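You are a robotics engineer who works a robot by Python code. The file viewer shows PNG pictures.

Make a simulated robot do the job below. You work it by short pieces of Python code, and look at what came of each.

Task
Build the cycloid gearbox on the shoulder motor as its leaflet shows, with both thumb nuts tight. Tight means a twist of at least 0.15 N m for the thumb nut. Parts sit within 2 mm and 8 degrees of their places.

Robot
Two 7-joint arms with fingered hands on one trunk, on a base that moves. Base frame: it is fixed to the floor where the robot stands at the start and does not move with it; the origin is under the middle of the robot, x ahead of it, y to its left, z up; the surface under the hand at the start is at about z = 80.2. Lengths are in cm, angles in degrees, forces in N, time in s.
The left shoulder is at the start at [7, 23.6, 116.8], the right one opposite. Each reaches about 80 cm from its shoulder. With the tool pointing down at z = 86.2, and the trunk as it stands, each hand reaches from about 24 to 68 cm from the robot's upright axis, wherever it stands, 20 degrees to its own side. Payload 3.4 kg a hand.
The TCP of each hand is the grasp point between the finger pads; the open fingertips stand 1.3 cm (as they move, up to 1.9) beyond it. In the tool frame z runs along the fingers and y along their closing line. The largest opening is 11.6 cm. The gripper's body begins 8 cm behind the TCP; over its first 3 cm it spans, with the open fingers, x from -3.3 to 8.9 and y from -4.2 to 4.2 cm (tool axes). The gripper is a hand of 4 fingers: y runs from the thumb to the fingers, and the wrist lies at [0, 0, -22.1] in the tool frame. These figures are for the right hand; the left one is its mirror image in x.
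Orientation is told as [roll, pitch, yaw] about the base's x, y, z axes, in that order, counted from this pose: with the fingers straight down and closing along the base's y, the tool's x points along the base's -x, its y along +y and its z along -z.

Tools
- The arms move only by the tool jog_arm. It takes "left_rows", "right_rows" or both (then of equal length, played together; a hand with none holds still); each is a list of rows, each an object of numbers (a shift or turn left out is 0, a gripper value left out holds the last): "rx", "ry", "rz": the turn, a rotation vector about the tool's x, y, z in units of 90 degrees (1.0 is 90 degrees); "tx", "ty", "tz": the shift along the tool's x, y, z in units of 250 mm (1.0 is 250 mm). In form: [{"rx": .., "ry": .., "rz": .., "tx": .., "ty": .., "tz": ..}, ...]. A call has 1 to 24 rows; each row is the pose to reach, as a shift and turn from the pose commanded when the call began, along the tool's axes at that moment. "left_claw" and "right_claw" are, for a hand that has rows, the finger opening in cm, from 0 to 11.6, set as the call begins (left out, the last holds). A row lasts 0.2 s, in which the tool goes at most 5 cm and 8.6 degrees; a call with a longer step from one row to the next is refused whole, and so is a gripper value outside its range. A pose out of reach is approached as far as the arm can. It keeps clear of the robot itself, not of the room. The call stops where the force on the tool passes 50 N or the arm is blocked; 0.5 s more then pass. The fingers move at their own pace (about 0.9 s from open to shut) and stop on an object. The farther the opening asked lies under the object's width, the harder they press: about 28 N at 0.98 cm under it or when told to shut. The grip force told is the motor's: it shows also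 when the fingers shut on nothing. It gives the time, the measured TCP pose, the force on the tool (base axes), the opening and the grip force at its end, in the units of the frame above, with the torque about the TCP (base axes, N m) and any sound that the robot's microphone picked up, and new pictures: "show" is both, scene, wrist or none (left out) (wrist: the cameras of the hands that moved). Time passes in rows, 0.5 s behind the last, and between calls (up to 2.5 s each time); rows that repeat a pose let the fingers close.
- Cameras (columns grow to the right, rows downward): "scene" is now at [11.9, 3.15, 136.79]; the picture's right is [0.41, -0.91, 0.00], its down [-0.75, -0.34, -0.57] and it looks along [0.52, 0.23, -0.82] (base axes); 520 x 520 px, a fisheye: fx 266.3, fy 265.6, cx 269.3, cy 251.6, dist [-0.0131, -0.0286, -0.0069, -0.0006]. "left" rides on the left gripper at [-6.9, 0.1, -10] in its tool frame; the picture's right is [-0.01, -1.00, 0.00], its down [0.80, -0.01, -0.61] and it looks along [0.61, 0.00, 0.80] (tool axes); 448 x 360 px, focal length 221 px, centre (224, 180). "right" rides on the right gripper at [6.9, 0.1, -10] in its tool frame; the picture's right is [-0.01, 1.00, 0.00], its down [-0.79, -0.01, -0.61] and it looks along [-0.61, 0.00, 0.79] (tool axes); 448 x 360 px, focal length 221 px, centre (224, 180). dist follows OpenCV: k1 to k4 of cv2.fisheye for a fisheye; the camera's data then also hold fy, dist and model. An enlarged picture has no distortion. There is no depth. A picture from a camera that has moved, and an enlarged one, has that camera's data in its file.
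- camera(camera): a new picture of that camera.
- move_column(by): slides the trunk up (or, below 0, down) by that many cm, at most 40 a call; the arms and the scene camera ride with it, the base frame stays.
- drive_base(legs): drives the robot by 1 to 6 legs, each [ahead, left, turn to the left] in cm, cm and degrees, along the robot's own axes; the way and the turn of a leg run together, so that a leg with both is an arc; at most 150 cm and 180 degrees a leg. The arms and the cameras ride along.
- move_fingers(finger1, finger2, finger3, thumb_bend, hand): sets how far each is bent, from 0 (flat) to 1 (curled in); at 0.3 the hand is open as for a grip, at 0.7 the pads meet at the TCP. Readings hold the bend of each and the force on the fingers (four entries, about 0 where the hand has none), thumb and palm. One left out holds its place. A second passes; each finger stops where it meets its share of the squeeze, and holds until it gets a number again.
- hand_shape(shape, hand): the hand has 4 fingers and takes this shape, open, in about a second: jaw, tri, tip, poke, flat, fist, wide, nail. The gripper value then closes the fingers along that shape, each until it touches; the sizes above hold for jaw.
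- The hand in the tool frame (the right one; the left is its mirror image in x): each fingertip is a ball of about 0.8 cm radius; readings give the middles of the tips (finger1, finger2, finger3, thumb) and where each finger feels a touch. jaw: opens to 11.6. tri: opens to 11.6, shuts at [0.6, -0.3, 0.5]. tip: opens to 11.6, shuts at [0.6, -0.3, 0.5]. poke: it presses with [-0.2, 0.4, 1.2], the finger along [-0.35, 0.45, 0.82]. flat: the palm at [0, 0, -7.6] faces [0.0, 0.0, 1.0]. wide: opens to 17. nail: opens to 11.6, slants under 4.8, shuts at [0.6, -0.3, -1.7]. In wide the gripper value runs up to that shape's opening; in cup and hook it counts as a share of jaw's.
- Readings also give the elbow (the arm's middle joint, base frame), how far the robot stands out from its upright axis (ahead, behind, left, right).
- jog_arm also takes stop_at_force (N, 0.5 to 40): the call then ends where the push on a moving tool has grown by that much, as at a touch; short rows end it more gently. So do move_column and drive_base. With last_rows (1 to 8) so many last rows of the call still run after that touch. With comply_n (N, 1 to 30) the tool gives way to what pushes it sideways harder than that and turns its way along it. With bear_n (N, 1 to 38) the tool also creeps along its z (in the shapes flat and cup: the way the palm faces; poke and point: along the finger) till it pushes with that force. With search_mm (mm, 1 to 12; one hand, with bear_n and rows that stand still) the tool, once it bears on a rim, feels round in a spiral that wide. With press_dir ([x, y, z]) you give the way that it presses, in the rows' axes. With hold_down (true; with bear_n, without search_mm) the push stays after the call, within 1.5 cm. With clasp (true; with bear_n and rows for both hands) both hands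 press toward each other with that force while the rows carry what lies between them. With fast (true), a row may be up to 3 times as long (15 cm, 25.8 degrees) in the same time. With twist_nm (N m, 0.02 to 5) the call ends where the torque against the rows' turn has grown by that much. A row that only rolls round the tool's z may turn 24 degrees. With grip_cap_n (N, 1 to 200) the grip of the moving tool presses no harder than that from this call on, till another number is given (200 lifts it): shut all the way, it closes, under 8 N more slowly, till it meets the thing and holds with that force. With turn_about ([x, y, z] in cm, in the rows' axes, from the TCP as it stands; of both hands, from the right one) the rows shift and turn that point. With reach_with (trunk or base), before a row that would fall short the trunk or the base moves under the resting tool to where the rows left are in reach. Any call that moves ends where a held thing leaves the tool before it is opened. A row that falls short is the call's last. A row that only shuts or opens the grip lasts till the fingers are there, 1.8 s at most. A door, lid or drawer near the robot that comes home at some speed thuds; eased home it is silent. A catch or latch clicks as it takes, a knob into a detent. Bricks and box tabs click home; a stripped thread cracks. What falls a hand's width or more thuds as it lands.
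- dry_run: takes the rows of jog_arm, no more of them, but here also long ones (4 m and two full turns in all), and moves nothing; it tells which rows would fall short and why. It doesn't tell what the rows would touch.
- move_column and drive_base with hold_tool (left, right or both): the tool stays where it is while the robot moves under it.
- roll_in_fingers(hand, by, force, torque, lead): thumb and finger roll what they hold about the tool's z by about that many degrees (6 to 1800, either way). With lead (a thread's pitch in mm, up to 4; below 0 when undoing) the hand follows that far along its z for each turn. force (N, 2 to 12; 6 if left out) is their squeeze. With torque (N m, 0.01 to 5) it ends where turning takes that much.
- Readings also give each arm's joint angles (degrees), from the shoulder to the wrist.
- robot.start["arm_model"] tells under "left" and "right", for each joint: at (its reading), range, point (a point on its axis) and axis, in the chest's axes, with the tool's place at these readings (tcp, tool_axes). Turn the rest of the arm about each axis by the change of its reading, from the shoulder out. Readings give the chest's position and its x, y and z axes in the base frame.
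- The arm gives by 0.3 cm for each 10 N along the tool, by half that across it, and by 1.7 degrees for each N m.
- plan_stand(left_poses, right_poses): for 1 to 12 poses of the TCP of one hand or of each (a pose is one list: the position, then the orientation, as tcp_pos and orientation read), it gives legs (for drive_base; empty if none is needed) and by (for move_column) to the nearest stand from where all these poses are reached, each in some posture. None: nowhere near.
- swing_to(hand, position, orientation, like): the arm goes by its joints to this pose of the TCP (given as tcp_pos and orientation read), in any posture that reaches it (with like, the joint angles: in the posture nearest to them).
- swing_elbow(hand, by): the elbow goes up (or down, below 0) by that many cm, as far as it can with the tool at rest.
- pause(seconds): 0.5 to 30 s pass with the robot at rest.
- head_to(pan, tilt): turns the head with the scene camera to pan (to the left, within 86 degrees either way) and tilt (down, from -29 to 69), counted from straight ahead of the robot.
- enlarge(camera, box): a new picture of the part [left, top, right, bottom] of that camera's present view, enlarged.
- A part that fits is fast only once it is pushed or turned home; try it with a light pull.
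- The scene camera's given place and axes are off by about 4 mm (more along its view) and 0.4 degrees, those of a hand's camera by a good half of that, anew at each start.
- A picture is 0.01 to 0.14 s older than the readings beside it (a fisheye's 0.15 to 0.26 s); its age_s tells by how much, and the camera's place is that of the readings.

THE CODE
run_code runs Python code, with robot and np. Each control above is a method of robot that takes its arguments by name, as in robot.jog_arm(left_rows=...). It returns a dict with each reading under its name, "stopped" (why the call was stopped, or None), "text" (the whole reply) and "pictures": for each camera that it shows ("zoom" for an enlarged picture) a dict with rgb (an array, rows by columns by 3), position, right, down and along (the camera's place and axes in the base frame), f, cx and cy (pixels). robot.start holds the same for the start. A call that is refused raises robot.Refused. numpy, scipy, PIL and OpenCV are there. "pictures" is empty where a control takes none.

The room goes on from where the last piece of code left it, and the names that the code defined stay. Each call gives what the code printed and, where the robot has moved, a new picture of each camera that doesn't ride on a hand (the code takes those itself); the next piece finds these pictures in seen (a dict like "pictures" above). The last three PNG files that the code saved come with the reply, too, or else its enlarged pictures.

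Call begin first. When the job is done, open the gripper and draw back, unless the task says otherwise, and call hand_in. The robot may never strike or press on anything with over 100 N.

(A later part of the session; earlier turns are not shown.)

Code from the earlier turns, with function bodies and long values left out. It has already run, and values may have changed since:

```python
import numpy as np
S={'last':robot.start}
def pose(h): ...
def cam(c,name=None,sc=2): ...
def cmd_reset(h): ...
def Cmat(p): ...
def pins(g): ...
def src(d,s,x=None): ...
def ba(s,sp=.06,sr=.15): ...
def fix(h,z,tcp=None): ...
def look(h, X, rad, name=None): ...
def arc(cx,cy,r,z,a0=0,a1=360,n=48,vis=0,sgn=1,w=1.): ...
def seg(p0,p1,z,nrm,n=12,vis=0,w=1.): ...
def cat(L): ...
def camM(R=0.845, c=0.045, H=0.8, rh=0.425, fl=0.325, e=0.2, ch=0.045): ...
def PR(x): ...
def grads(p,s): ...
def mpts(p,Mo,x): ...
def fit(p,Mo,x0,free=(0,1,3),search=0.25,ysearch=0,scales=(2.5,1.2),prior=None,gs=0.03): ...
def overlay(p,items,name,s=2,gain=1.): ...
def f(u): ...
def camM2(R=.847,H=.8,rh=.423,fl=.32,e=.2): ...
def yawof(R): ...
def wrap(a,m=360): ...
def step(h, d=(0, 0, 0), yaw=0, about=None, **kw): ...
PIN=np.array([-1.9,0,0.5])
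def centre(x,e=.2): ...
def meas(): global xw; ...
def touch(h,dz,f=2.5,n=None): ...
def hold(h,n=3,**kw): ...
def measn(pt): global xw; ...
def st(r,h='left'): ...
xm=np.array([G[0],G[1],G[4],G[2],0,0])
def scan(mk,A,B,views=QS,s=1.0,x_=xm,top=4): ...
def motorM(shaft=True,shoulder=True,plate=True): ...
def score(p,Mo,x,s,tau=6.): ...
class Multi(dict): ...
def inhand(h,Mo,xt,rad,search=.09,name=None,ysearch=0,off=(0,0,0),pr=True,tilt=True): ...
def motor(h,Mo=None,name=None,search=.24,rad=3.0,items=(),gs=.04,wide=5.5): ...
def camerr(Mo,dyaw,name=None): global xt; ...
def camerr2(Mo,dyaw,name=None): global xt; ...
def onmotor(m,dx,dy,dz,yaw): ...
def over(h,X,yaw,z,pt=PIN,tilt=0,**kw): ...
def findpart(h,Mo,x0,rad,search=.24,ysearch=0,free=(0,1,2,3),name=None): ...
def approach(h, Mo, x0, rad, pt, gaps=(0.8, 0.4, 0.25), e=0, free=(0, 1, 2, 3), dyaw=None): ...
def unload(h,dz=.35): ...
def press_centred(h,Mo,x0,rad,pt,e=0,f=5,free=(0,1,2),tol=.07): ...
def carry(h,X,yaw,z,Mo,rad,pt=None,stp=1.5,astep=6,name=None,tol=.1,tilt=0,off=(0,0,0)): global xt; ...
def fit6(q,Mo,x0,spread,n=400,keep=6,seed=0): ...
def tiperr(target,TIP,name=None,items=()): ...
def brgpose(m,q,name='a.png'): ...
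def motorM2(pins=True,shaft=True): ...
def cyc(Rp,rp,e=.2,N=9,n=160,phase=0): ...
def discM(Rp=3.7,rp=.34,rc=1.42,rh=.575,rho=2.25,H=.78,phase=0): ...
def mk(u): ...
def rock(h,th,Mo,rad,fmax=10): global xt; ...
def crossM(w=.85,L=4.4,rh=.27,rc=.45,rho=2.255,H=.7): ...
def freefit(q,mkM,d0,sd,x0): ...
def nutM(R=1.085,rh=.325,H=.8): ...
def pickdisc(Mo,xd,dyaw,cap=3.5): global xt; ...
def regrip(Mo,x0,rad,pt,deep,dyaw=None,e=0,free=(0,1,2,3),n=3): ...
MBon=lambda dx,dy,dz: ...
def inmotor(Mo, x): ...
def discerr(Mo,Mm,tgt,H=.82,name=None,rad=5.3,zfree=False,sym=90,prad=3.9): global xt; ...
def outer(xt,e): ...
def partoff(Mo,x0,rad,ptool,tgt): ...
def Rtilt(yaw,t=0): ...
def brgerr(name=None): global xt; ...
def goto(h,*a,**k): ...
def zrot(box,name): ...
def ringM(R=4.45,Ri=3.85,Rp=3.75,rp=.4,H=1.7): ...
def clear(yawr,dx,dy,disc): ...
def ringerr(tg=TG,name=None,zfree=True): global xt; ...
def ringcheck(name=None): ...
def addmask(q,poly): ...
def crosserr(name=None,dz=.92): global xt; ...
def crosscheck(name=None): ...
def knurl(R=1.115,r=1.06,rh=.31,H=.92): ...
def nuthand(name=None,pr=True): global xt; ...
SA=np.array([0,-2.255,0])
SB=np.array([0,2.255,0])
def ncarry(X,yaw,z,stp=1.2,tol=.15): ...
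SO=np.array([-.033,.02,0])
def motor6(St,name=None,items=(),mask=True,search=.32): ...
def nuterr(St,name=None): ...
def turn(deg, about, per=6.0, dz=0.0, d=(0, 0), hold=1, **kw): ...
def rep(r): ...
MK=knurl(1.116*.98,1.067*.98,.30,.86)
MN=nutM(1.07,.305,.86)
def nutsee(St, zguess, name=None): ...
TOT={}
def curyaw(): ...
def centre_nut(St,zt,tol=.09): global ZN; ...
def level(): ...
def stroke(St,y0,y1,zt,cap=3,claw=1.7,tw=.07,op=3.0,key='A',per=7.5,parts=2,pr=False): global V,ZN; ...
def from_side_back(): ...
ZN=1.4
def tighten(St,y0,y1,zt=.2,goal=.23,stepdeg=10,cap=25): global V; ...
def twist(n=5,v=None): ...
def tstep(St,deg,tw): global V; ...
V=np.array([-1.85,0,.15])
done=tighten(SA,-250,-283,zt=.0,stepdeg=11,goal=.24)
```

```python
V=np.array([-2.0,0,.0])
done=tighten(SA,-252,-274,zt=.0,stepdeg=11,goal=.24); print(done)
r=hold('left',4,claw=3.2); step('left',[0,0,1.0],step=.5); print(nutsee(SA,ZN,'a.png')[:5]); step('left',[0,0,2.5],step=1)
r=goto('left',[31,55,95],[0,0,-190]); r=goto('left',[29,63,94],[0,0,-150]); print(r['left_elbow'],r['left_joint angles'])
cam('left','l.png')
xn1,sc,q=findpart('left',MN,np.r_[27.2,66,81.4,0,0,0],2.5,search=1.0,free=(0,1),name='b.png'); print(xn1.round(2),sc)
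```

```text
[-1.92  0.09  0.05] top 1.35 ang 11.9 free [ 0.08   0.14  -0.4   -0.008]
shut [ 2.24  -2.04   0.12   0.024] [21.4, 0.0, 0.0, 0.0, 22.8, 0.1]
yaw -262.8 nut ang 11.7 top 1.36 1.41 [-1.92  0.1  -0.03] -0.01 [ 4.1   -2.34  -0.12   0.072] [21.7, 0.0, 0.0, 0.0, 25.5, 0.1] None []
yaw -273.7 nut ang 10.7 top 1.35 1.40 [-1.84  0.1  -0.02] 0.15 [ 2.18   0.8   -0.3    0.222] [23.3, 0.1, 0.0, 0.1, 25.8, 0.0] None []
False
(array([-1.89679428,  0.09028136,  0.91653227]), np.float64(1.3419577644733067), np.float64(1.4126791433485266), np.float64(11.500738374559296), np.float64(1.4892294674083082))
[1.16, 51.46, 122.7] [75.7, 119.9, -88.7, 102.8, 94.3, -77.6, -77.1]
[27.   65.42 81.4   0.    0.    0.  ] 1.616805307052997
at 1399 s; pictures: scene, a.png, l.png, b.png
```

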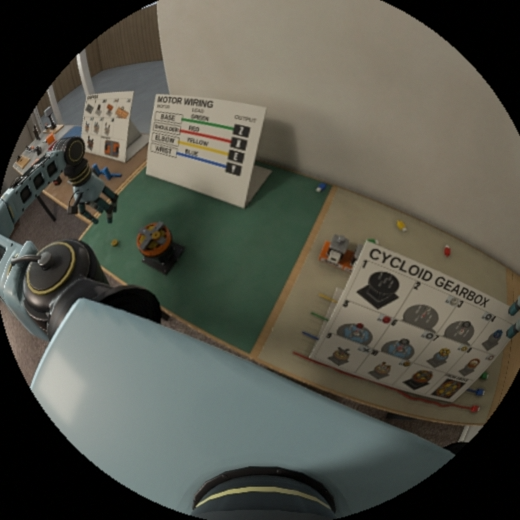

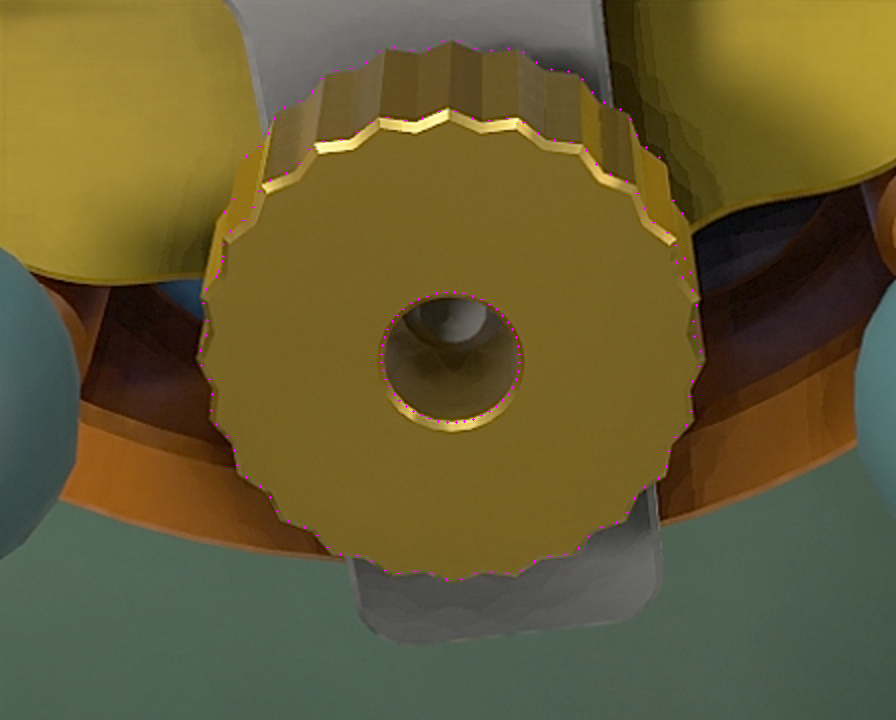

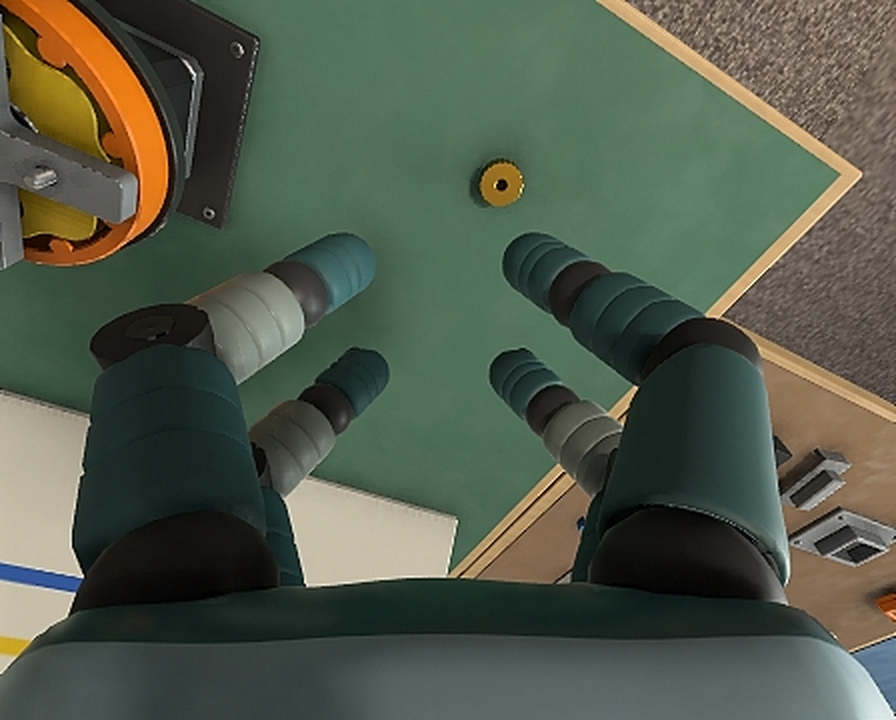

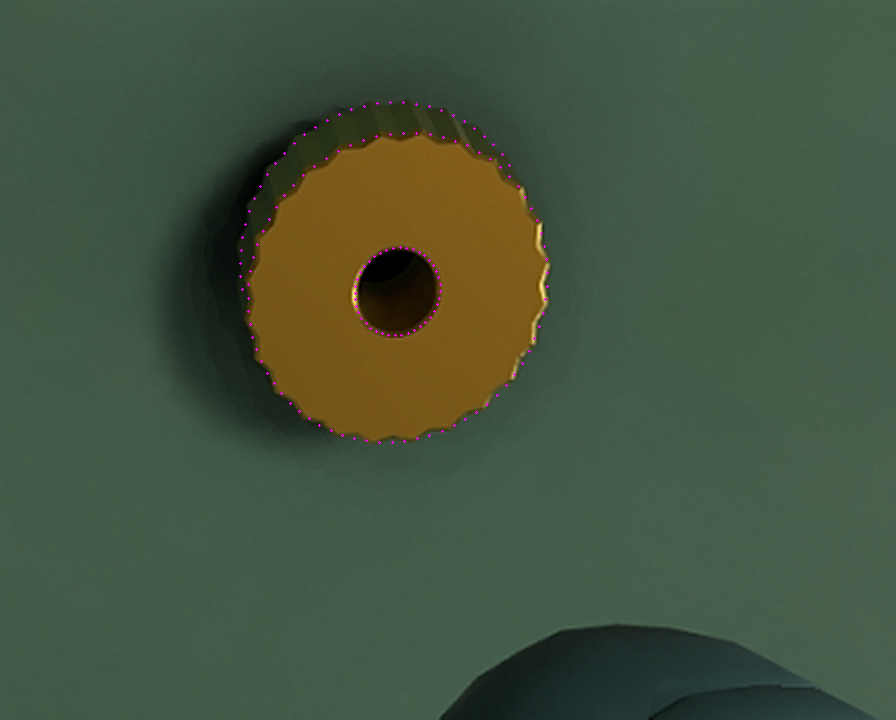

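```python
r=over('left',xn1,-150,86,pt=PIN,cl=3.2,step=2); r=over('left',xn1,-150,83.8,pt=PIN,step=1); print(r['left_elbow'],r['left_joint angles'])
x=approach('left',MN,xn1,1.6,PIN,gaps=(.7,.2,-.05),free=(0,1))
x=press_centred('left',MN,xn1,1.6,PIN,f=5,free=(0,1),tol=.06)
r=hold('left',8,claw=1.7,grip_cap_n=3,bear_n=5); st(r)
r=hold('left',5,bear_n=7); st(r)
xt=np.r_[-1.93,0.05,.22,0,0,0]; nuthand()
unload('left',.8); r=hold('left',3); st(r); nuthand('a.png'); cmd_reset('left')
```

```text
[5.38, 53.12, 121.37] [73.1, 109.9, -104.7, 88.3, 97.2, -59.7, -83.9]
  off [-0.272 -0.014  2.258] 0 1.37
  off [-0.152 -0.037  0.55 ] 0 1.27
  off [0.003 0.057 0.053] 0 1.18
  off [ 0.036 -0.014 -0.014] 0 1.2
t 1405.5 stop stopped in row 7 (left hand): the force on the tool changed by as much as was asked; the commanded pose now lies on the row's line, as far along as the tool got pos [28.77, 66.34, 81.5] ori [-0.4, 0.0, -150.4] F [1.0, -0.2, 1.5] T [-0.03, 0.01, 0.0] w 3.29 gf 0.1
  pressed [ 0.044 -0.09  -0.331] tool [-0.007  0.101  0.33 ] 1.23
z 81.45 Fz [0.53, 0.51, 5.01] w 2.22 gf 3.0 ff [3.7, 0.0, 0.0, 0.1, 4.6, 0.0] 
   tips [[-1.94, 1.7, 0.5], [1.96, 1.42, 0.32], [1.89, -1.25, 0.26], [-1.88, -1.76, 0.49]] 
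   touch [[-1.73, 1.5, 0.94], None, None, [-1.7, -1.55, 0.92]]
z 81.45 Fz [0.34, 0.98, 6.39] w 2.22 gf 2.7 ff [4.6, 0.0, 0.1, 0.0, 5.9, 0.0] 
   tips [[-1.94, 1.7, 0.5], [1.96, 1.42, 0.32], [1.89, -1.25, 0.26], [-1.88, -1.76, 0.49]] 
   touch [[-1.84, 1.43, 0.89], None, None, [-1.69, -1.68, 1.04]]
nut in hand [-1.839, -0.046, 0.171, -2.461, -0.494, -1.149] 1.36 [4.6, 0.0, 0.1, 0.0, 5.9, 0.0]
z 82.19 Fz [-0.06, -0.24, -0.14] w 2.17 gf 3.3 ff [1.9, 0.1, 0.1, 0.1, 1.9, 0.0] 
   tips [[-1.94, 1.7, 0.5], [1.96, 1.42, 0.32], [1.89, -1.25, 0.26], [-1.88, -1.76, 0.49]] 
   touch [[-1.68, 1.06, 0.38], None, None, [-1.87, -1.1, 0.45]]
nut in hand [-1.839, -0.036, 0.19, -2.25, -0.364, -1.467] 1.3 [1.9, 0.1, 0.1, 0.1, 1.9, 0.0]
at 1413 s; pictures: scene, a.png
```

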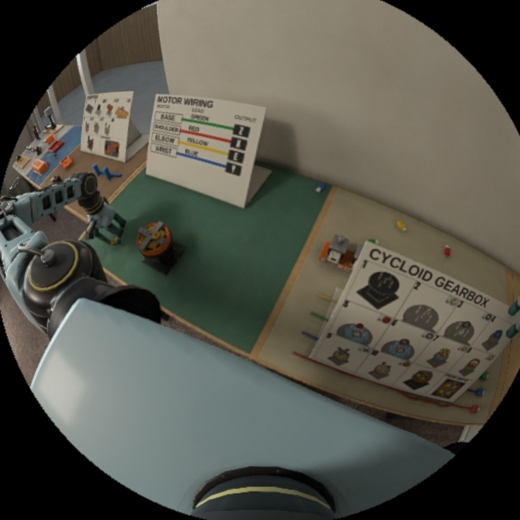

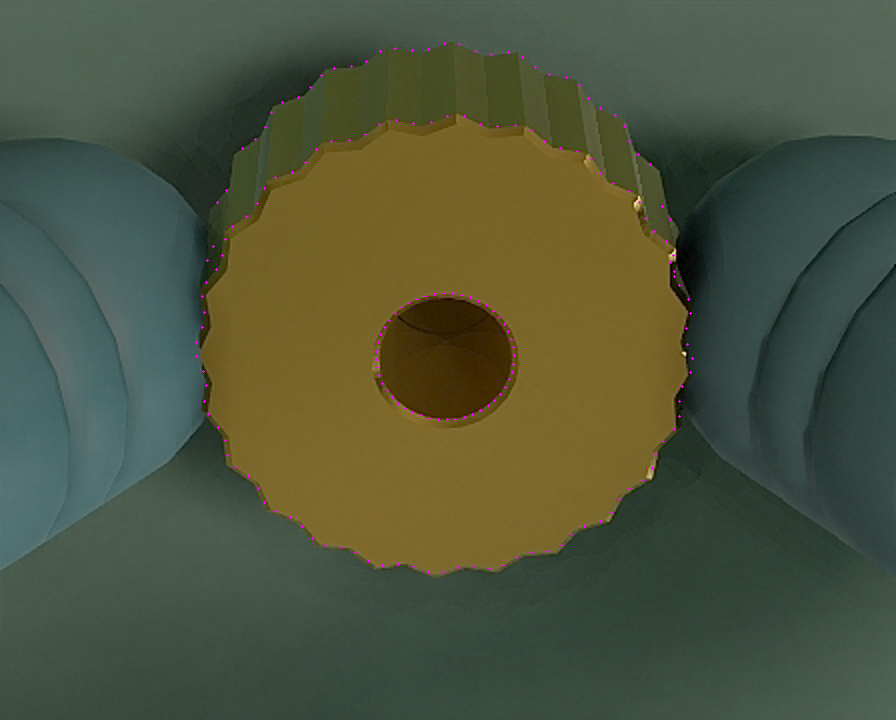

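```python
step('left',[0,0,.6],step=.6); step('left',[2,-1,0],step=1.2); step('left',[0,0,-.5],step=.6); nuthand()
ncarry([29.5,63.5],-140,85.5); ncarry([31,60],-110,94.0); print(S['last']['left_elbow'],S['last']['left_joint angles'])
B=onmotor(xm,*SB,0); ncarry([32,55],-60,94.0); ncarry(B,-15,94.0); print(S['last']['left_elbow'],S['last']['left_joint angles'])
def nuterr(St,name=None):
    x,q=nuthand(pr=False); m,sc,q=motor6(St,name,[(MK,x)])
    T=onmotor(m,*(St+SO+[0,0,.92]),0); e=T[:3]-(x[:3]+PR(x)@[0,0,-1.27])
    print('xt',xt.round(2),'motor',(m-xm)[:4].round(3),round(sc,2),'\n    err',e.round(3),'tilt',x[4:].round(2),S['last']['left_wrist_force'],S['last']['left_tcp_pos']); return e
e=nuterr(SB); step('left',[e[0]*.7,e[1]*.7,e[2]+.6],step=.5,stop_at_force=3); e=nuterr(SB,'a.png')
```

```text
nut in hand [-1.841, -0.007, 0.223, -2.01, -0.069, 0.517] 1.26 [1.7, 0.1, 0.0, 0.0, 1.8, 0.0]
nut in hand [-1.836, -0.011, 0.228, -2.263, -0.093, 0.395] 1.31 [1.8, 0.0, 0.0, 0.1, 1.8, 0.0]
nut in hand [-1.838, 0.008, 0.231, -1.538, -0.223, 0.923] 1.27 [1.7, 0.0, 0.1, 0.1, 1.6, 0.0]
[3.62, 52.09, 122.55] [75.3, 115.1, -88.6, 101.9, 93.6, -76.9, -32.8]
nut in hand [-1.818, -0.032, 0.246, -0.759, 0.837, 0.918] 1.52 [2.4, 0.0, 0.0, 0.0, 2.4, 0.0]
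nut in hand [-1.818, -0.051, 0.263, -0.502, -0.043, 0.183] 1.88 [2.3, 0.0, 0.0, 0.1, 2.4, 0.0]
[1.2, 51.19, 123.72] [74.8, 120.4, -89.2, 124.9, 89.6, -75.3, 80.4]
xt [-1.82 -0.05  0.26 -0.52  0.05  0.23] motor [ 0.065 -0.012  0.026 -0.011] 0.81 
    err [-0.074  0.01  -1.854] tilt [-0.68 -0.13] [-0.3, -0.4, -0.5] [30.76, 51.45, 94.0]
xt [-1.82 -0.05  0.26 -0.72 -0.18 -0.37] motor [ 0.123  0.006 -0.001 -0.067] 0.7 
    err [-0.043 -0.08  -0.534] tilt [ 0.42 -0.13] [-1.0, 0.0, -0.7] [30.74, 51.45, 92.63]
at 1424 s; pictures: scene, a.png
```

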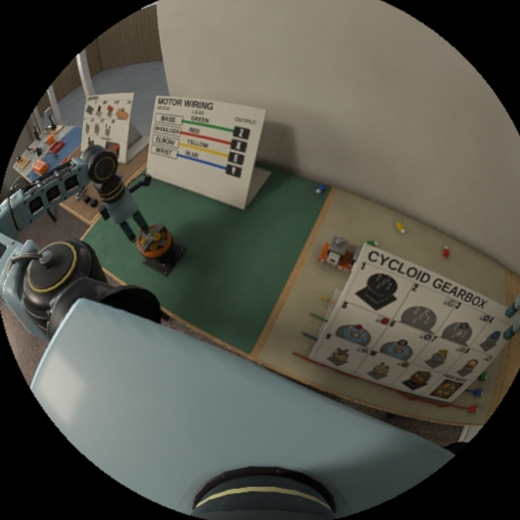

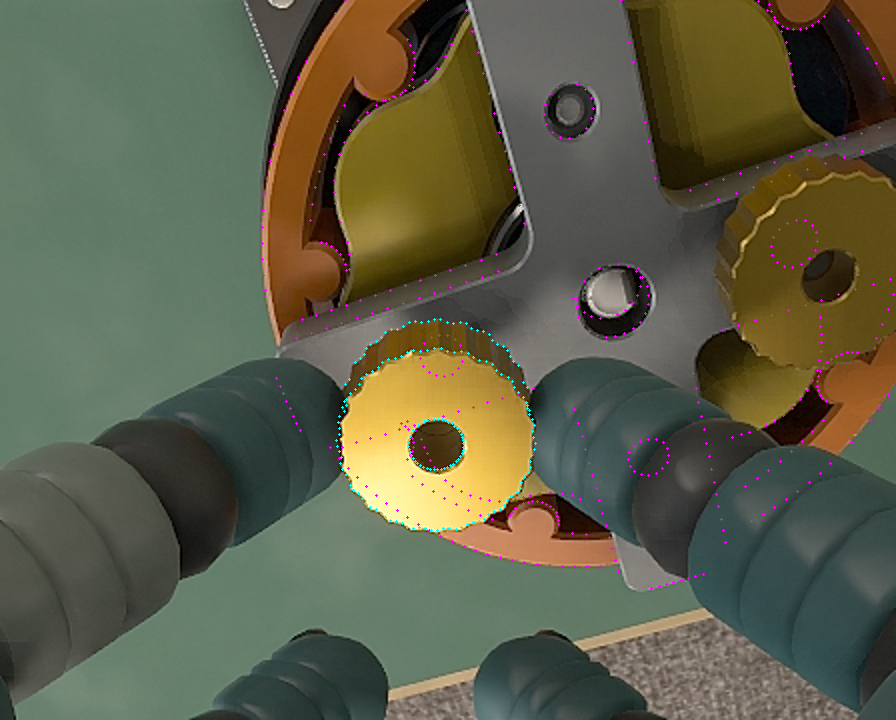

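```python
SO=np.array([-.033,.04,0])
e=nuterr(SB); step('left',[e[0]*.6,e[1]*.6,e[2]+.15],step=.3,stop_at_force=3); e=nuterr(SB)
for i in range(3):
    if np.abs(e[:2]).max()<.055: break
    step('left',[e[0]*.6,e[1]*.6,0]); e=nuterr(SB)
r=hold('left',6,bear_n=1.5); st(r); e=nuterr(SB); nuthand('a.png');
```

```text
xt [-1.82 -0.05  0.26 -0.58 -0.15 -0.2 ] motor [ 0.117  0.006  0.01  -0.139] 0.7 
    err [-0.044 -0.057 -0.517] tilt [ 0.24 -0.12] [-1.0, 0.0, -0.7] [30.74, 51.45, 92.63]
xt [-1.82 -0.05  0.26 -0.55 -0.13 -0.42] motor [ 0.086  0.021  0.006 -0.232] 0.69 
    err [ 0.04   0.015 -0.11 ] tilt [ 0.58 -0.25] [-0.1, -0.7, 0.6] [30.56, 51.42, 92.27]
z 92.07 Fz [0.03, -0.11, -0.25] w 2.1 gf 3.1 ff [2.5, 0.1, 0.0, 0.0, 2.3, 0.1] 
   tips [[-1.94, 1.7, 0.5], [1.96, 1.42, 0.32], [1.89, -1.25, 0.26], [-1.88, -1.76, 0.49]] 
   touch [[-1.87, 1.04, 0.42], None, None, [-2.02, -1.16, 0.42]]
xt [-1.82 -0.05  0.26 -0.69 -0.23 -0.71] motor [ 0.094 -0.001  0.074 -0.259] 0.63 
    err [0.004 0.028 0.097] tilt [ 0.9  -0.23] [0.8, 0.5, 0.2] [30.72, 51.3, 92.07]
nut in hand [-1.824, -0.054, 0.254, -0.794, -0.386, -1.022] 1.82 [2.5, 0.1, 0.0, 0.0, 2.3, 0.1]
at 1427 s; pictures: scene, a.png
```

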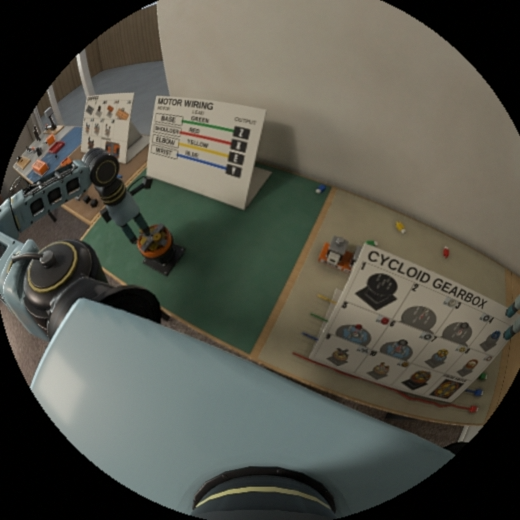

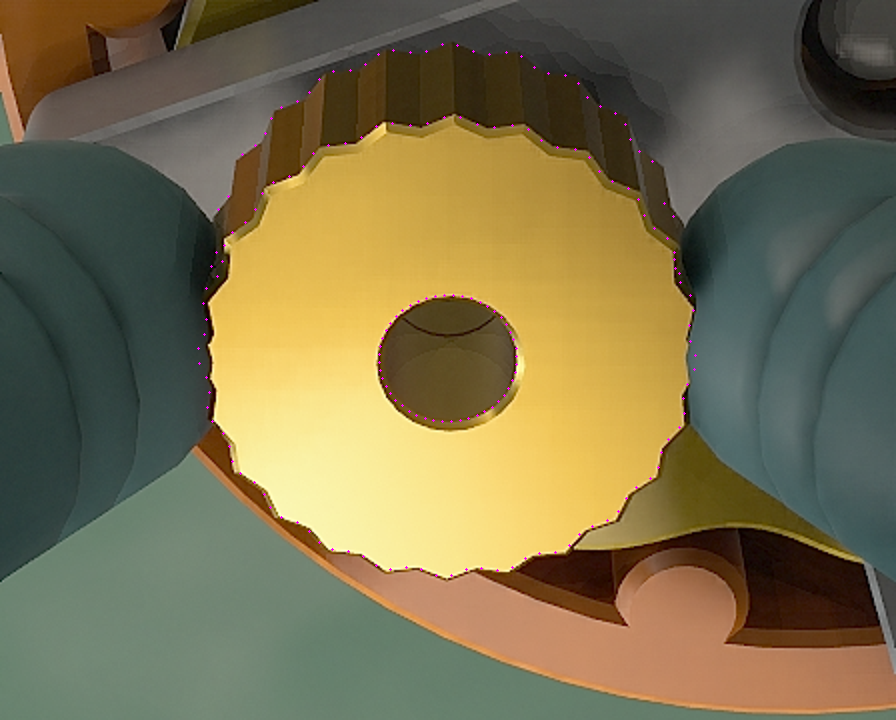

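```python
for i in range(4):
    r=hold('left',6,bear_n=1.5); print(r['left_mean force']); e=nuterr(SB)
    if np.abs(xt[4:]).max()>4 or e[2]>.45: break
nuthand('a.png');
```

```text
[0.1, 0.0, -0.34]
xt [-1.83 -0.06  0.24 -0.67 -0.52 -0.87] motor [ 0.072  0.029  0.029 -0.042] 0.61 
    err [ 0.002 -0.031  0.318] tilt [1.14 0.02] [-0.2, -0.3, -0.7] [30.62, 51.36, 91.79]
[-0.25, 0.23, -0.01]
xt [-1.81 -0.05  0.22 -0.71 -0.45  0.32] motor [ 0.077 -0.013 -0.014 -0.307] 0.58 
    err [0.017 0.022 0.526] tilt [-0.07  0.29] [-1.1, 0.5, 0.9] [30.7, 51.35, 91.54]
nut in hand [-1.801, -0.045, 0.225, -0.603, -0.383, 0.576] 1.89 [2.5, 0.0, 0.0, 0.0, 2.3, 0.0]
at 1430 s; pictures: scene, a.png
```

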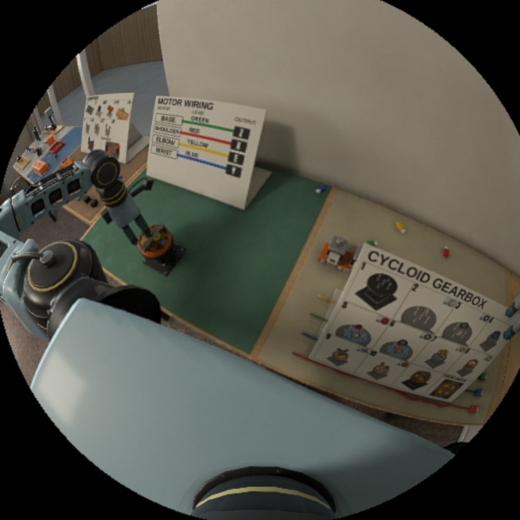

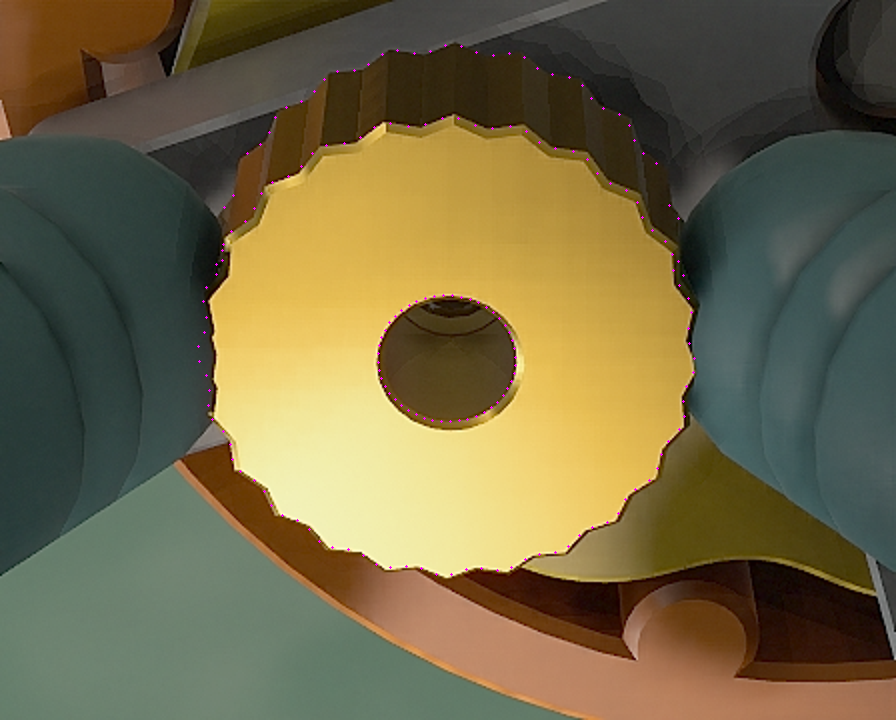

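```python
for i in range(5):
    R=pose('left')[1]; d=R@(xt[:3]-[-1.86,-.03,xt[2]])*.6
    r=turn(30,xt[:3],per=5,bear_n=1.5,d=d[:2]); rep(r); e=nuterr(SB)
cmd_reset('left')
for i in range(2):
    step('left',[0,0,.1]); r=hold('left',3); print(r['left_mean force']); e=nuterr(SB)
nuthand('a.png');
```

```text
t 1431.4 stop None ori [-0.1, -0.1, -44.7] F [0.3, 1.9, 1.6] T [-0.02, -0.01, 0.04] ff [2.8, 0.0, 0.1, 1.7] w 2.13 []
xt [-1.84 -0.02  0.15 -3.94 -0.7   0.56] motor [ 0.106  0.052 -0.036  0.033] 0.69 
    err [ 0.033 -0.005  0.525] tilt [-0.07  0.88] [0.3, 1.9, 1.6] [31.15, 52.16, 91.36]
  t 1433.2 stop None ori [0.0, -0.4, -74.6] F [1.7, 1.0, 2.0] T [-0.01, 0.0, 0.06] ff [2.9, 0.0, 0.1, 1.8] w 2.13 []
xt [-1.83 -0.01  0.1  -2.42 -0.11  1.91] motor [ 0.031 -0.049  0.046  0.132] 0.72 
    err [ 0.039 -0.012  0.539] tilt [-0.78  1.83] [1.7, 1.0, 2.0] [31.96, 52.56, 91.37]
  t 1435.1 stop None ori [0.3, -0.2, -104.9] F [-0.1, 0.4, 1.1] T [0.01, -0.01, 0.03] ff [2.2, 0.0, 0.0, 1.9] w 2.14 []
xt [-1.87 -0.01 -0.01 -1.07 -0.48  0.17] motor [ 0.064 -0.091  0.077  0.133] 0.72 
    err [-0.003  0.009  0.459] tilt [ 0.21 -0.17] [-0.1, 0.4, 1.1] [32.93, 52.56, 91.48]
  t 1436.9 stop None ori [0.1, -0.2, -134.7] F [0.2, 0.9, 1.5] T [0.0, 0.05, 0.0] ff [2.2, 0.0, 0.0, 2.1] w 2.17 []
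xt [-1.86 -0.03 -0.06  0.45 -0.47 -0.7 ] motor [-0.02  -0.033  0.089  0.059] 0.72 
    err [-0.019  0.013  0.478] tilt [-0.39 -0.76] [0.2, 0.9, 1.5] [33.69, 52.15, 91.39]
  t 1438.7 stop None ori [0.2, -0.7, -164.8] F [-0.4, -0.4, 1.4] T [-0.02, 0.05, 0.0] ff [2.1, 0.0, 0.0, 2.4] w 2.17 []
xt [-1.85 -0.03 -0.05  2.45 -1.01 -0.58] motor [ 0.067 -0.034 -0.042  0.061] 0.65 
    err [-0.025  0.024  0.496] tilt [-0.56 -0.5 ] [-0.4, -0.4, 1.4] [34.3, 51.3, 91.19]
[0.65, -0.39, -1.02]
xt [-1.79 -0.01  0.06  2.44 -0.95 -0.55] motor [-0.028  0.014 -0.009  0.212] 0.64 
    err [-0.03   0.026  0.495] tilt [-0.54 -0.54] [1.2, -0.6, -1.1] [34.06, 51.3, 91.32]
[-0.1, -0.1, -1.45]
xt [-1.8  -0.02  0.15  2.39 -0.86 -0.78] motor [0.049 0.015 0.006 0.132] 0.64 
    err [-0.023  0.03   0.482] tilt [-0.78 -0.55] [0.4, 0.3, -1.1] [34.18, 51.39, 91.43]
nut in hand [-1.799, -0.017, 0.149, 2.4, -0.855, -0.735] 1.32 [1.9, 0.0, 0.1, 0.1, 1.6, 0.0]
at 1441 s; pictures: scene, a.png
```

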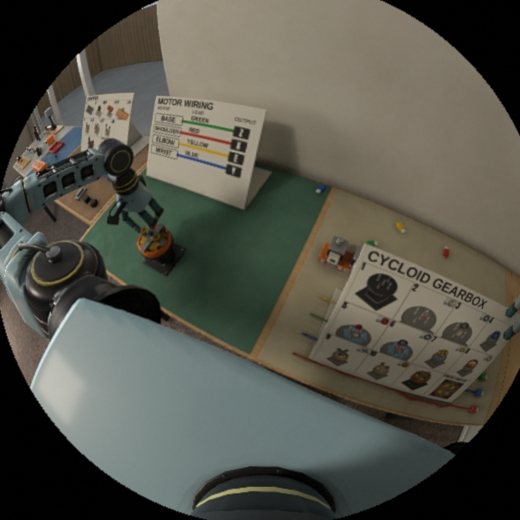

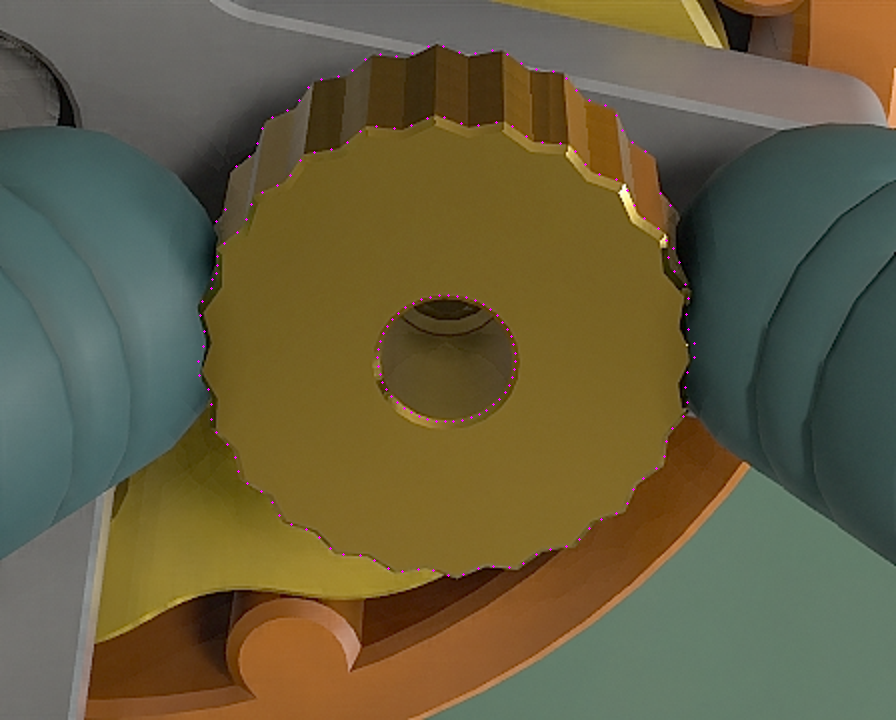

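```python
ZN=1.70; V=xt[:3].copy(); TOT['B']=150
for i in range(8):
    r=stroke(SB,-22,-155,max(.15,1.68-(ZN-.10)),key='B')
    if r['stopped']: break
print(nutsee(SB,ZN,'a.png')[:5])
```

```text
top 1.662 (1.64)/1.715 (1.68) v [-1.91  0.02  0.2 ] [-2.33 -0.1   0.07] s 1.87 tot 283 [([1.6, 1.1, -0.4], 0.02), ([-1.3, 0.1, 1.0], -0.06)] None
top 1.650 (1.60)/1.687 (1.66) v [-1.88  0.02  0.2 ] [-2.03  0.02  0.09] s 1.90 tot 416 [([0.3, 0.3, 0.4], -0.01), ([-0.4, -0.6, 0.4], 0.02)] None
top 1.619 (1.57)/1.661 (1.65) v [-1.96  0.04  0.09] [-2.01 -0.1   0.15] s 1.88 tot 550 [([0.0, 0.2, 0.0], 0.02), ([-2.1, 1.5, 1.5], -0.02)] None
top 1.601 (1.56)/1.638 (1.60) v [-1.92  0.07  0.15] [-1.79 -0.13  0.08] s 1.92 tot 682 [([-0.6, -0.7, 0.0], 0.04), ([-1.3, 1.8, 0.1], 0.04)] None
top 1.584 (1.54)/1.617 (1.60) v [-1.81 -0.04  0.2 ] [-1.83  0.06  0.25] s 1.93 tot 815 [([-1.8, 0.6, 0.9], -0.04), ([0.2, -0.7, 0.1], 0.05)] None
top 1.548 (1.51)/1.574 (1.58) v [-1.87 -0.    0.18] [-1.98 -0.04  0.31] s 1.91 tot 948 [([1.3, 0.1, -1.0], 0.04), ([-1.7, 0.3, -0.2], -0.03)] None
top 1.543 (1.50)/1.569 (1.56) v [-1.94  0.05  0.25] [-2.12 -0.03  0.11] s 1.94 tot 1081 [([-0.3, 0.4, 0.4], 0.0), ([3.4, 2.4, 1.3], 0.02)] None
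top 1.504 (1.46)/1.539 (1.49) v [-1.92 -0.03  0.27] [-2.11 -0.01  0.24] s 1.96 tot 1214 [([-0.5, -0.7, -0.6], 0.05), ([0.3, -0.6, 0.4], -0.02)] None
(array([-2.11173356, -0.00378366,  0.23841218]), np.float64(1.5450135787059054), np.float64(1.4979914259765508), np.float64(8.600095705944481), np.float64(1.3473884513210461))
at 1548 s; pictures: scene, a.png
```

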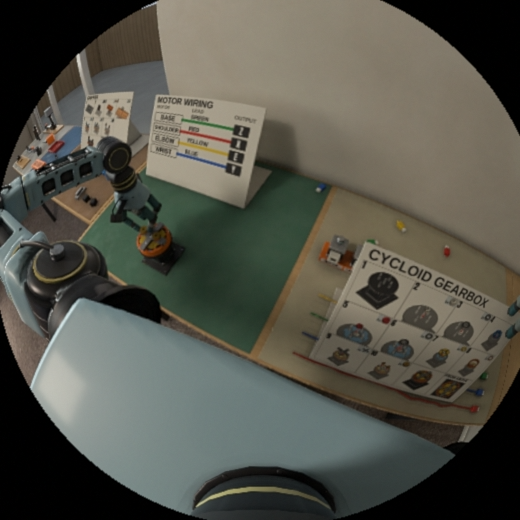

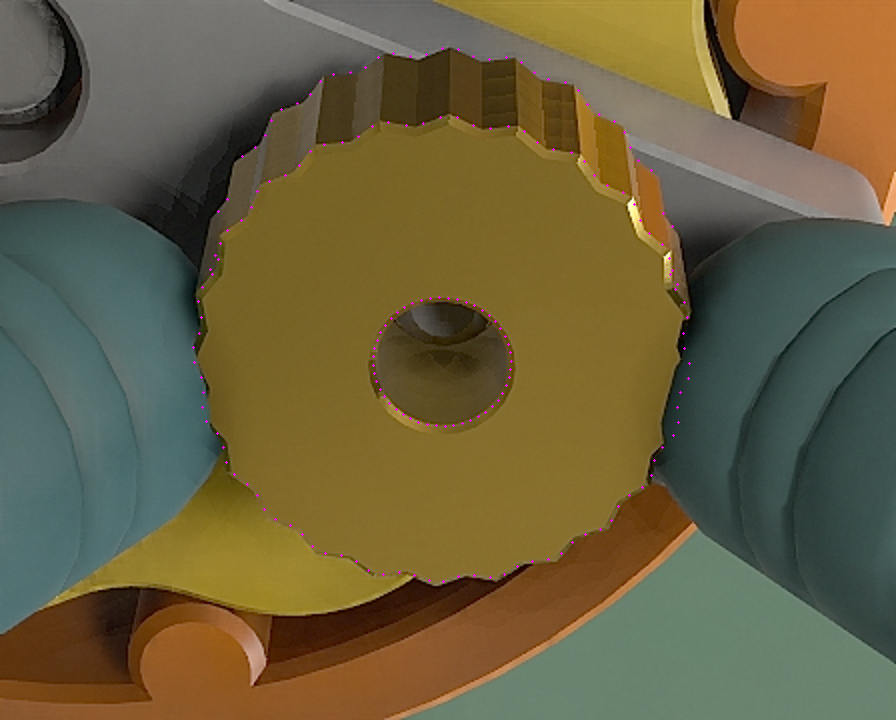

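```python
ZN=1.48
for i in range(5):
    r=stroke(SB,-24,-150,max(.15,1.68-(ZN-.10)),key='B',cap=4)
    if r['stopped']: break
print(nutsee(SB,ZN,'a.png')[:5])
```

```text
top 1.486 (1.44)/1.499 (1.48) v [-1.91  0.03  0.24] [-1.83 -0.04  0.27] s 1.94 tot 1339 [([0.8, 0.4, 0.6], 0.02), ([1.2, -1.7, -0.5], 0.07)] None
top 1.455 (1.38)/1.474 (1.45) v [-1.89 -0.08  0.25] [-1.97 -0.14  0.24] s 1.95 tot 1465 [([0.0, -0.6, -0.1], 0.02), ([-1.0, 0.6, 0.7], -0.02)] None
top 1.434 (1.41)/1.451 (1.42) v [-1.86  0.03  0.32] [-1.96 -0.02  0.23] s 1.94 tot 1591 [([1.2, 0.0, 0.7], 0.05), ([-1.5, 1.2, 1.3], -0.02)] None
top 1.394 (1.36)/1.440 (1.42) v [-1.94 -0.01  0.29] [-2.16 -0.05  0.32] s 1.93 tot 1717 [([-0.1, 1.0, 0.1], 0.02), ([0.9, 1.2, 0.1], 0.02)] None
top 1.398 (1.35)/1.430 (1.41) v [-1.9   0.04  0.34] [-1.94  0.11  0.29] s 1.93 tot 1843 [([1.5, 2.0, 0.2], 0.03), ([1.7, 0.0, 0.8], 0.01)] None
(array([-1.93478595,  0.10758007,  0.29420159]), np.float64(1.4305882935539387), np.float64(1.4097778527439147), np.float64(4.292812081587676), np.float64(1.3767538828093333))
at 1615 s; pictures: scene, a.png
```

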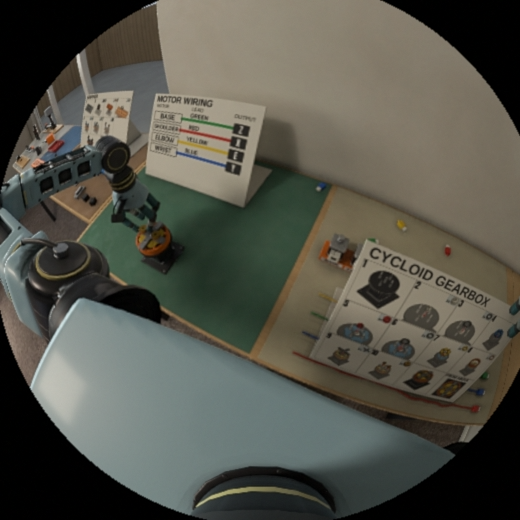

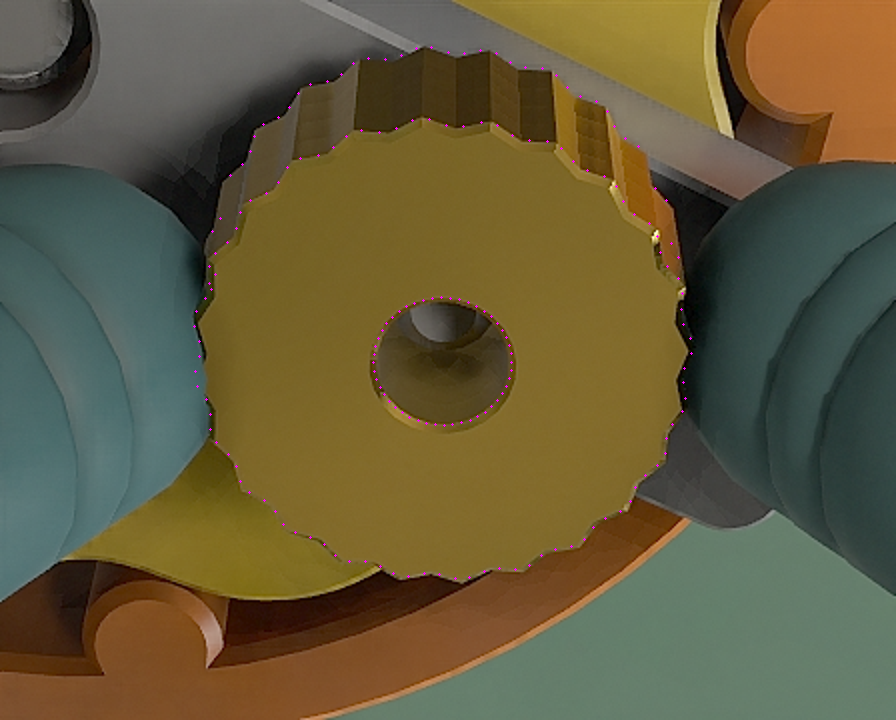

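```python
ZN=1.40
for k in range(3):
    done=tighten(SB,-67,-106,zt=.03,stepdeg=13,goal=.21); print(done)
    if done: break
nutsee(SB,ZN,'a.png');
```

```text
[-1.93  0.04  0.09] top 1.42 ang 3.8 free [ 0.02   0.88  -0.26  -0.001]
shut [-2.02   1.3    0.2    0.007] [22.7, 0.0, 0.0, 0.0, 23.9, 0.0]
yaw -80.0 nut ang 12.5 top 1.41 1.38 [-1.97  0.02  0.05] 0.04 [-0.62  -0.6   -0.1    0.026] [12.3, 0.0, 0.1, 0.0, 13.2, 0.0] None []
yaw -93.0 nut ang 1.5 top 1.40 1.39 [-1.93  0.03  0.07] 0.08 [ 0.62   1.48  -2.02   0.049] [22.6, 0.0, 0.1, 0.0, 22.3, 0.0] None []
yaw -105.9 nut ang 4.9 top 1.40 1.39 [-1.91  0.02  0.09] 0.05 [-0.82   2.5   -1.82   0.062] [21.7, 0.0, 0.0, 0.0, 22.9, 0.1] None []
False
[-1.93  0.06  0.01] top 1.40 ang 4.5 free [ 0.24  -0.34   0.18   0.017]
shut [-1.9    1.82   0.04   0.047] [22.4, 0.0, 0.1, 0.0, 23.5, 0.0]
yaw -80.1 nut ang 0.3 top 1.40 1.38 [-1.98  0.09 -0.06] 0.08 [ 1.08  -0.52  -0.32   0.087] [21.9, 0.1, 0.0, 0.1, 21.4, 0.0] None []
yaw -93.2 nut ang 3.1 top 1.41 1.39 [-1.98  0.07 -0.07] 0.07 [-1.94   1.02   0.02   0.081] [22.6, 0.1, 0.0, 0.0, 24.5, 0.0] None []
yaw -106.0 nut ang 7.0 top 1.40 1.38 [-1.93  0.08 -0.06] 0.1 [-1.24   2.42  -0.2    0.132] [23.0, 0.1, 0.0, 0.0, 24.6, 0.0] None []
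False
[-1.87  0.04  0.03] top 1.40 ang 7.0 free [-0.02  -0.58  -0.04   0.009]
shut [-1.52  -1.08   0.16  -0.052] [22.5, 0.0, 0.0, 0.0, 24.0, 0.0]
yaw -79.7 nut ang 3.8 top 1.38 1.38 [-1.9   0.03 -0.03] 0.08 [-1.3   -0.62  -0.28   0.105] [22.7, 0.1, 0.0, 0.0, 24.6, 0.1] None []
yaw -92.7 nut ang 6.3 top 1.39 1.40 [-1.88  0.   -0.04] 0.1 [-1.34  -0.9   -0.22   0.132] [22.4, 0.1, 0.0, 0.0, 24.7, 0.0] None []
yaw -105.7 nut ang 10.2 top 1.39 1.39 [-1.91  0.02  0.  ] 0.07 [-2.54  -2.1    0.02   0.154] [22.8, 0.0, 0.0, 0.1, 24.7, 0.1] None []
False
at 1685 s; pictures: scene, a.png
```

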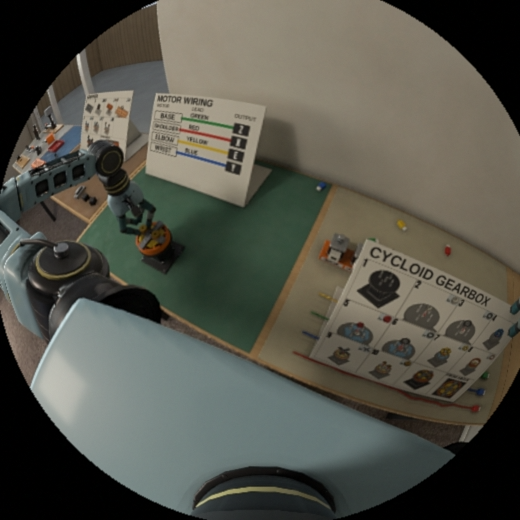

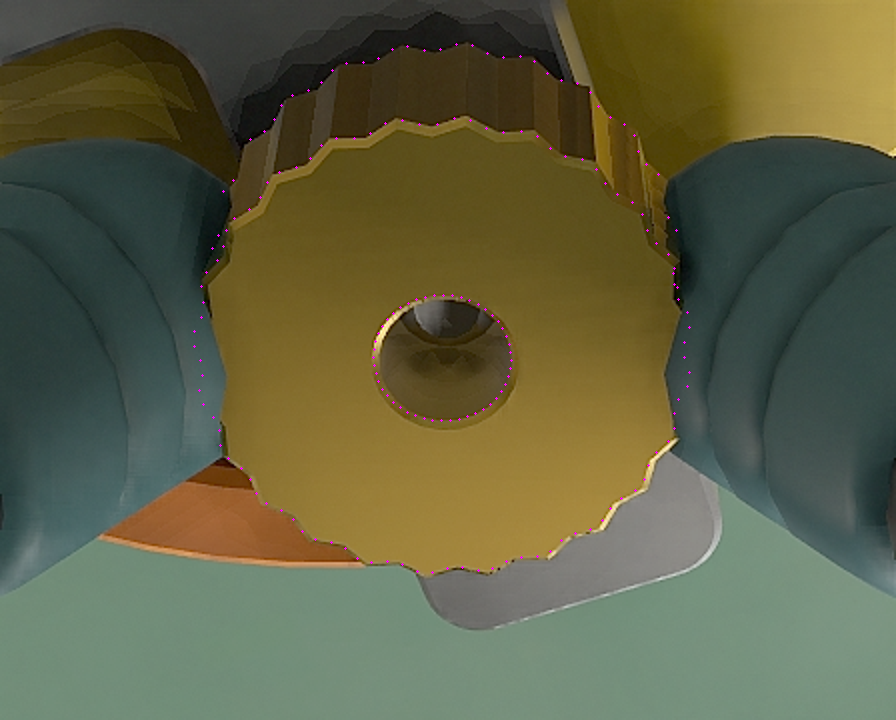

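```python
for k in range(3):
    done=tighten(SB,-67,-106,zt=.03,stepdeg=13,goal=.225); print(done)
    if done: break
nutsee(SB,ZN,'a.png');
```

```text
[-1.89  0.03  0.07] top 1.40 ang 10.2 free [-0.12  -0.06  -0.32   0.011]
shut [-1.82  -1.24  -0.12  -0.039] [22.3, 0.1, 0.1, 0.0, 24.3, 0.0]
yaw -79.8 nut ang 4.9 top 1.38 1.36 [-1.91  0.07 -0.05] 0.13 [-1.68  -1.6    0.06   0.166] [22.6, 0.1, 0.1, 0.0, 24.0, 0.0] None []
yaw -92.7 nut ang 9.8 top 1.39 1.40 [-1.93  0.06 -0.05] 0.16 [-2.22  -0.36   0.16   0.171] [22.8, 0.1, 0.0, 0.1, 25.0, 0.2] None []
yaw -105.7 nut ang 15.0 top 1.39 1.37 [-1.96  0.06 -0.04] 0.16 [-2.12   0.66   0.4    0.179] [24.8, 0.1, 0.1, 0.0, 26.5, 0.0] None []
False
[-1.92  0.06  0.03] top 1.39 ang 13.2 free [ 0.32   0.    -0.22  -0.014]
shut [-1.24  -0.64  -0.06  -0.027] [21.8, 0.0, 0.0, 0.0, 23.1, 0.0]
yaw -79.6 nut ang 10.4 top 1.38 1.38 [-1.96  0.08 -0.06] 0.17 [-0.04  -0.12  -0.04   0.183] [23.3, 0.0, 0.1, 0.0, 24.2, 0.0] None []
yaw -93.0 nut ang 0.5 top 1.38 1.39 [-2.17  0.   -0.09] -0.01 [-0.74   4.48  -0.1    0.011] [21.4, 0.0, 0.1, 0.0, 22.3, 0.0] None []
yaw -105.5 nut ang 14.3 top 1.38 1.35 [-2.24  0.01 -0.08] 0.14 [ 0.72  10.56  -0.1    0.185] [24.5, 0.1, 0.0, 0.0, 22.5, 0.0] None []
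False
[-1.87  0.07  0.02] top 1.42 ang 0.1 free [-0.3    0.22   0.08   0.001]
shut [-2.36   2.18   0.18   0.005] [21.9, 0.0, 0.0, 0.0, 22.9, 0.1]
yaw -80.0 nut ang 15.0 top 1.39 1.35 [-1.93  0.06 -0.08] 0.06 [-2.96  -0.38  -0.42   0.046] [21.7, 0.0, 0.0, 0.0, 23.5, 0.0] None []
yaw -93.0 nut ang 12.6 top 1.39 1.36 [-1.97  0.06 -0.07] 0.17 [-1.5   -1.14   0.14   0.199] [24.4, 0.0, 0.0, 0.1, 26.1, 0.0] None []
yaw -105.8 nut ang 14.4 top 1.40 1.38 [-1.89  0.04 -0.04] 0.17 [-3.16   1.06  -0.08   0.173] [24.6, 0.0, 0.1, 0.0, 28.0, 0.0] None []
False
at 1767 s; pictures: scene, a.png
```

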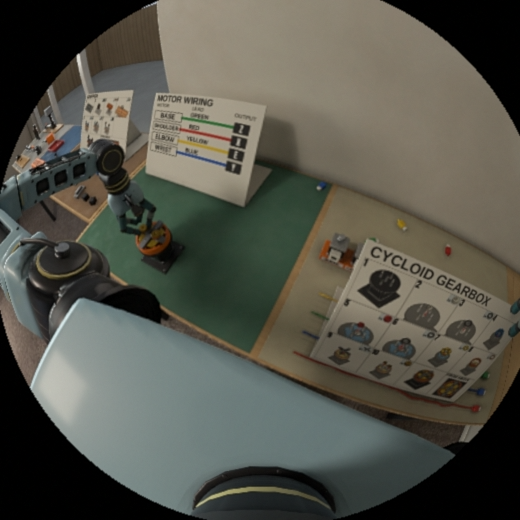

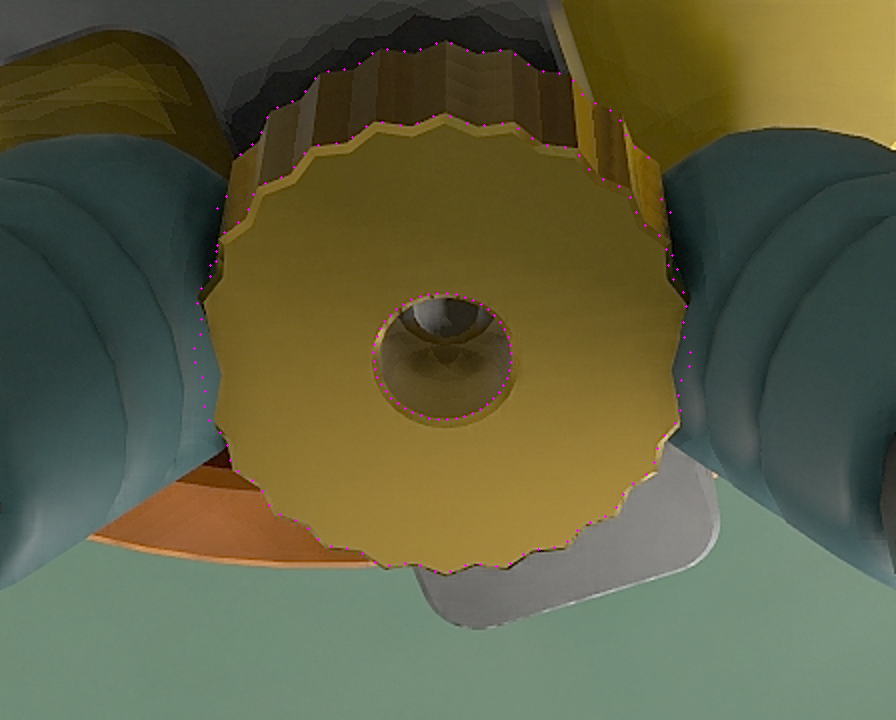

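```python
for k in range(2):
    done=tighten(SB,-67,-106,zt=.05,stepdeg=13,goal=.22); print(done)
    if done: break
nutsee(SB,ZN,'a.png');
```

```text
[-1.9   0.07  0.11] top 1.39 ang 14.6 free [-0.1   -0.14  -0.34   0.007]
shut [-0.92  -0.76   0.2   -0.026] [23.0, 0.0, 0.1, 0.0, 24.4, 0.1]
yaw -79.9 nut ang 13.7 top 1.39 1.38 [-1.93  0.09  0.02] 0.23 [ 0.48 -0.16 -0.28  0.25] [26.7, 0.0, 0.0, 0.0, 26.4, 0.1] None []
True
at 1784 s; pictures: scene, a.png
```

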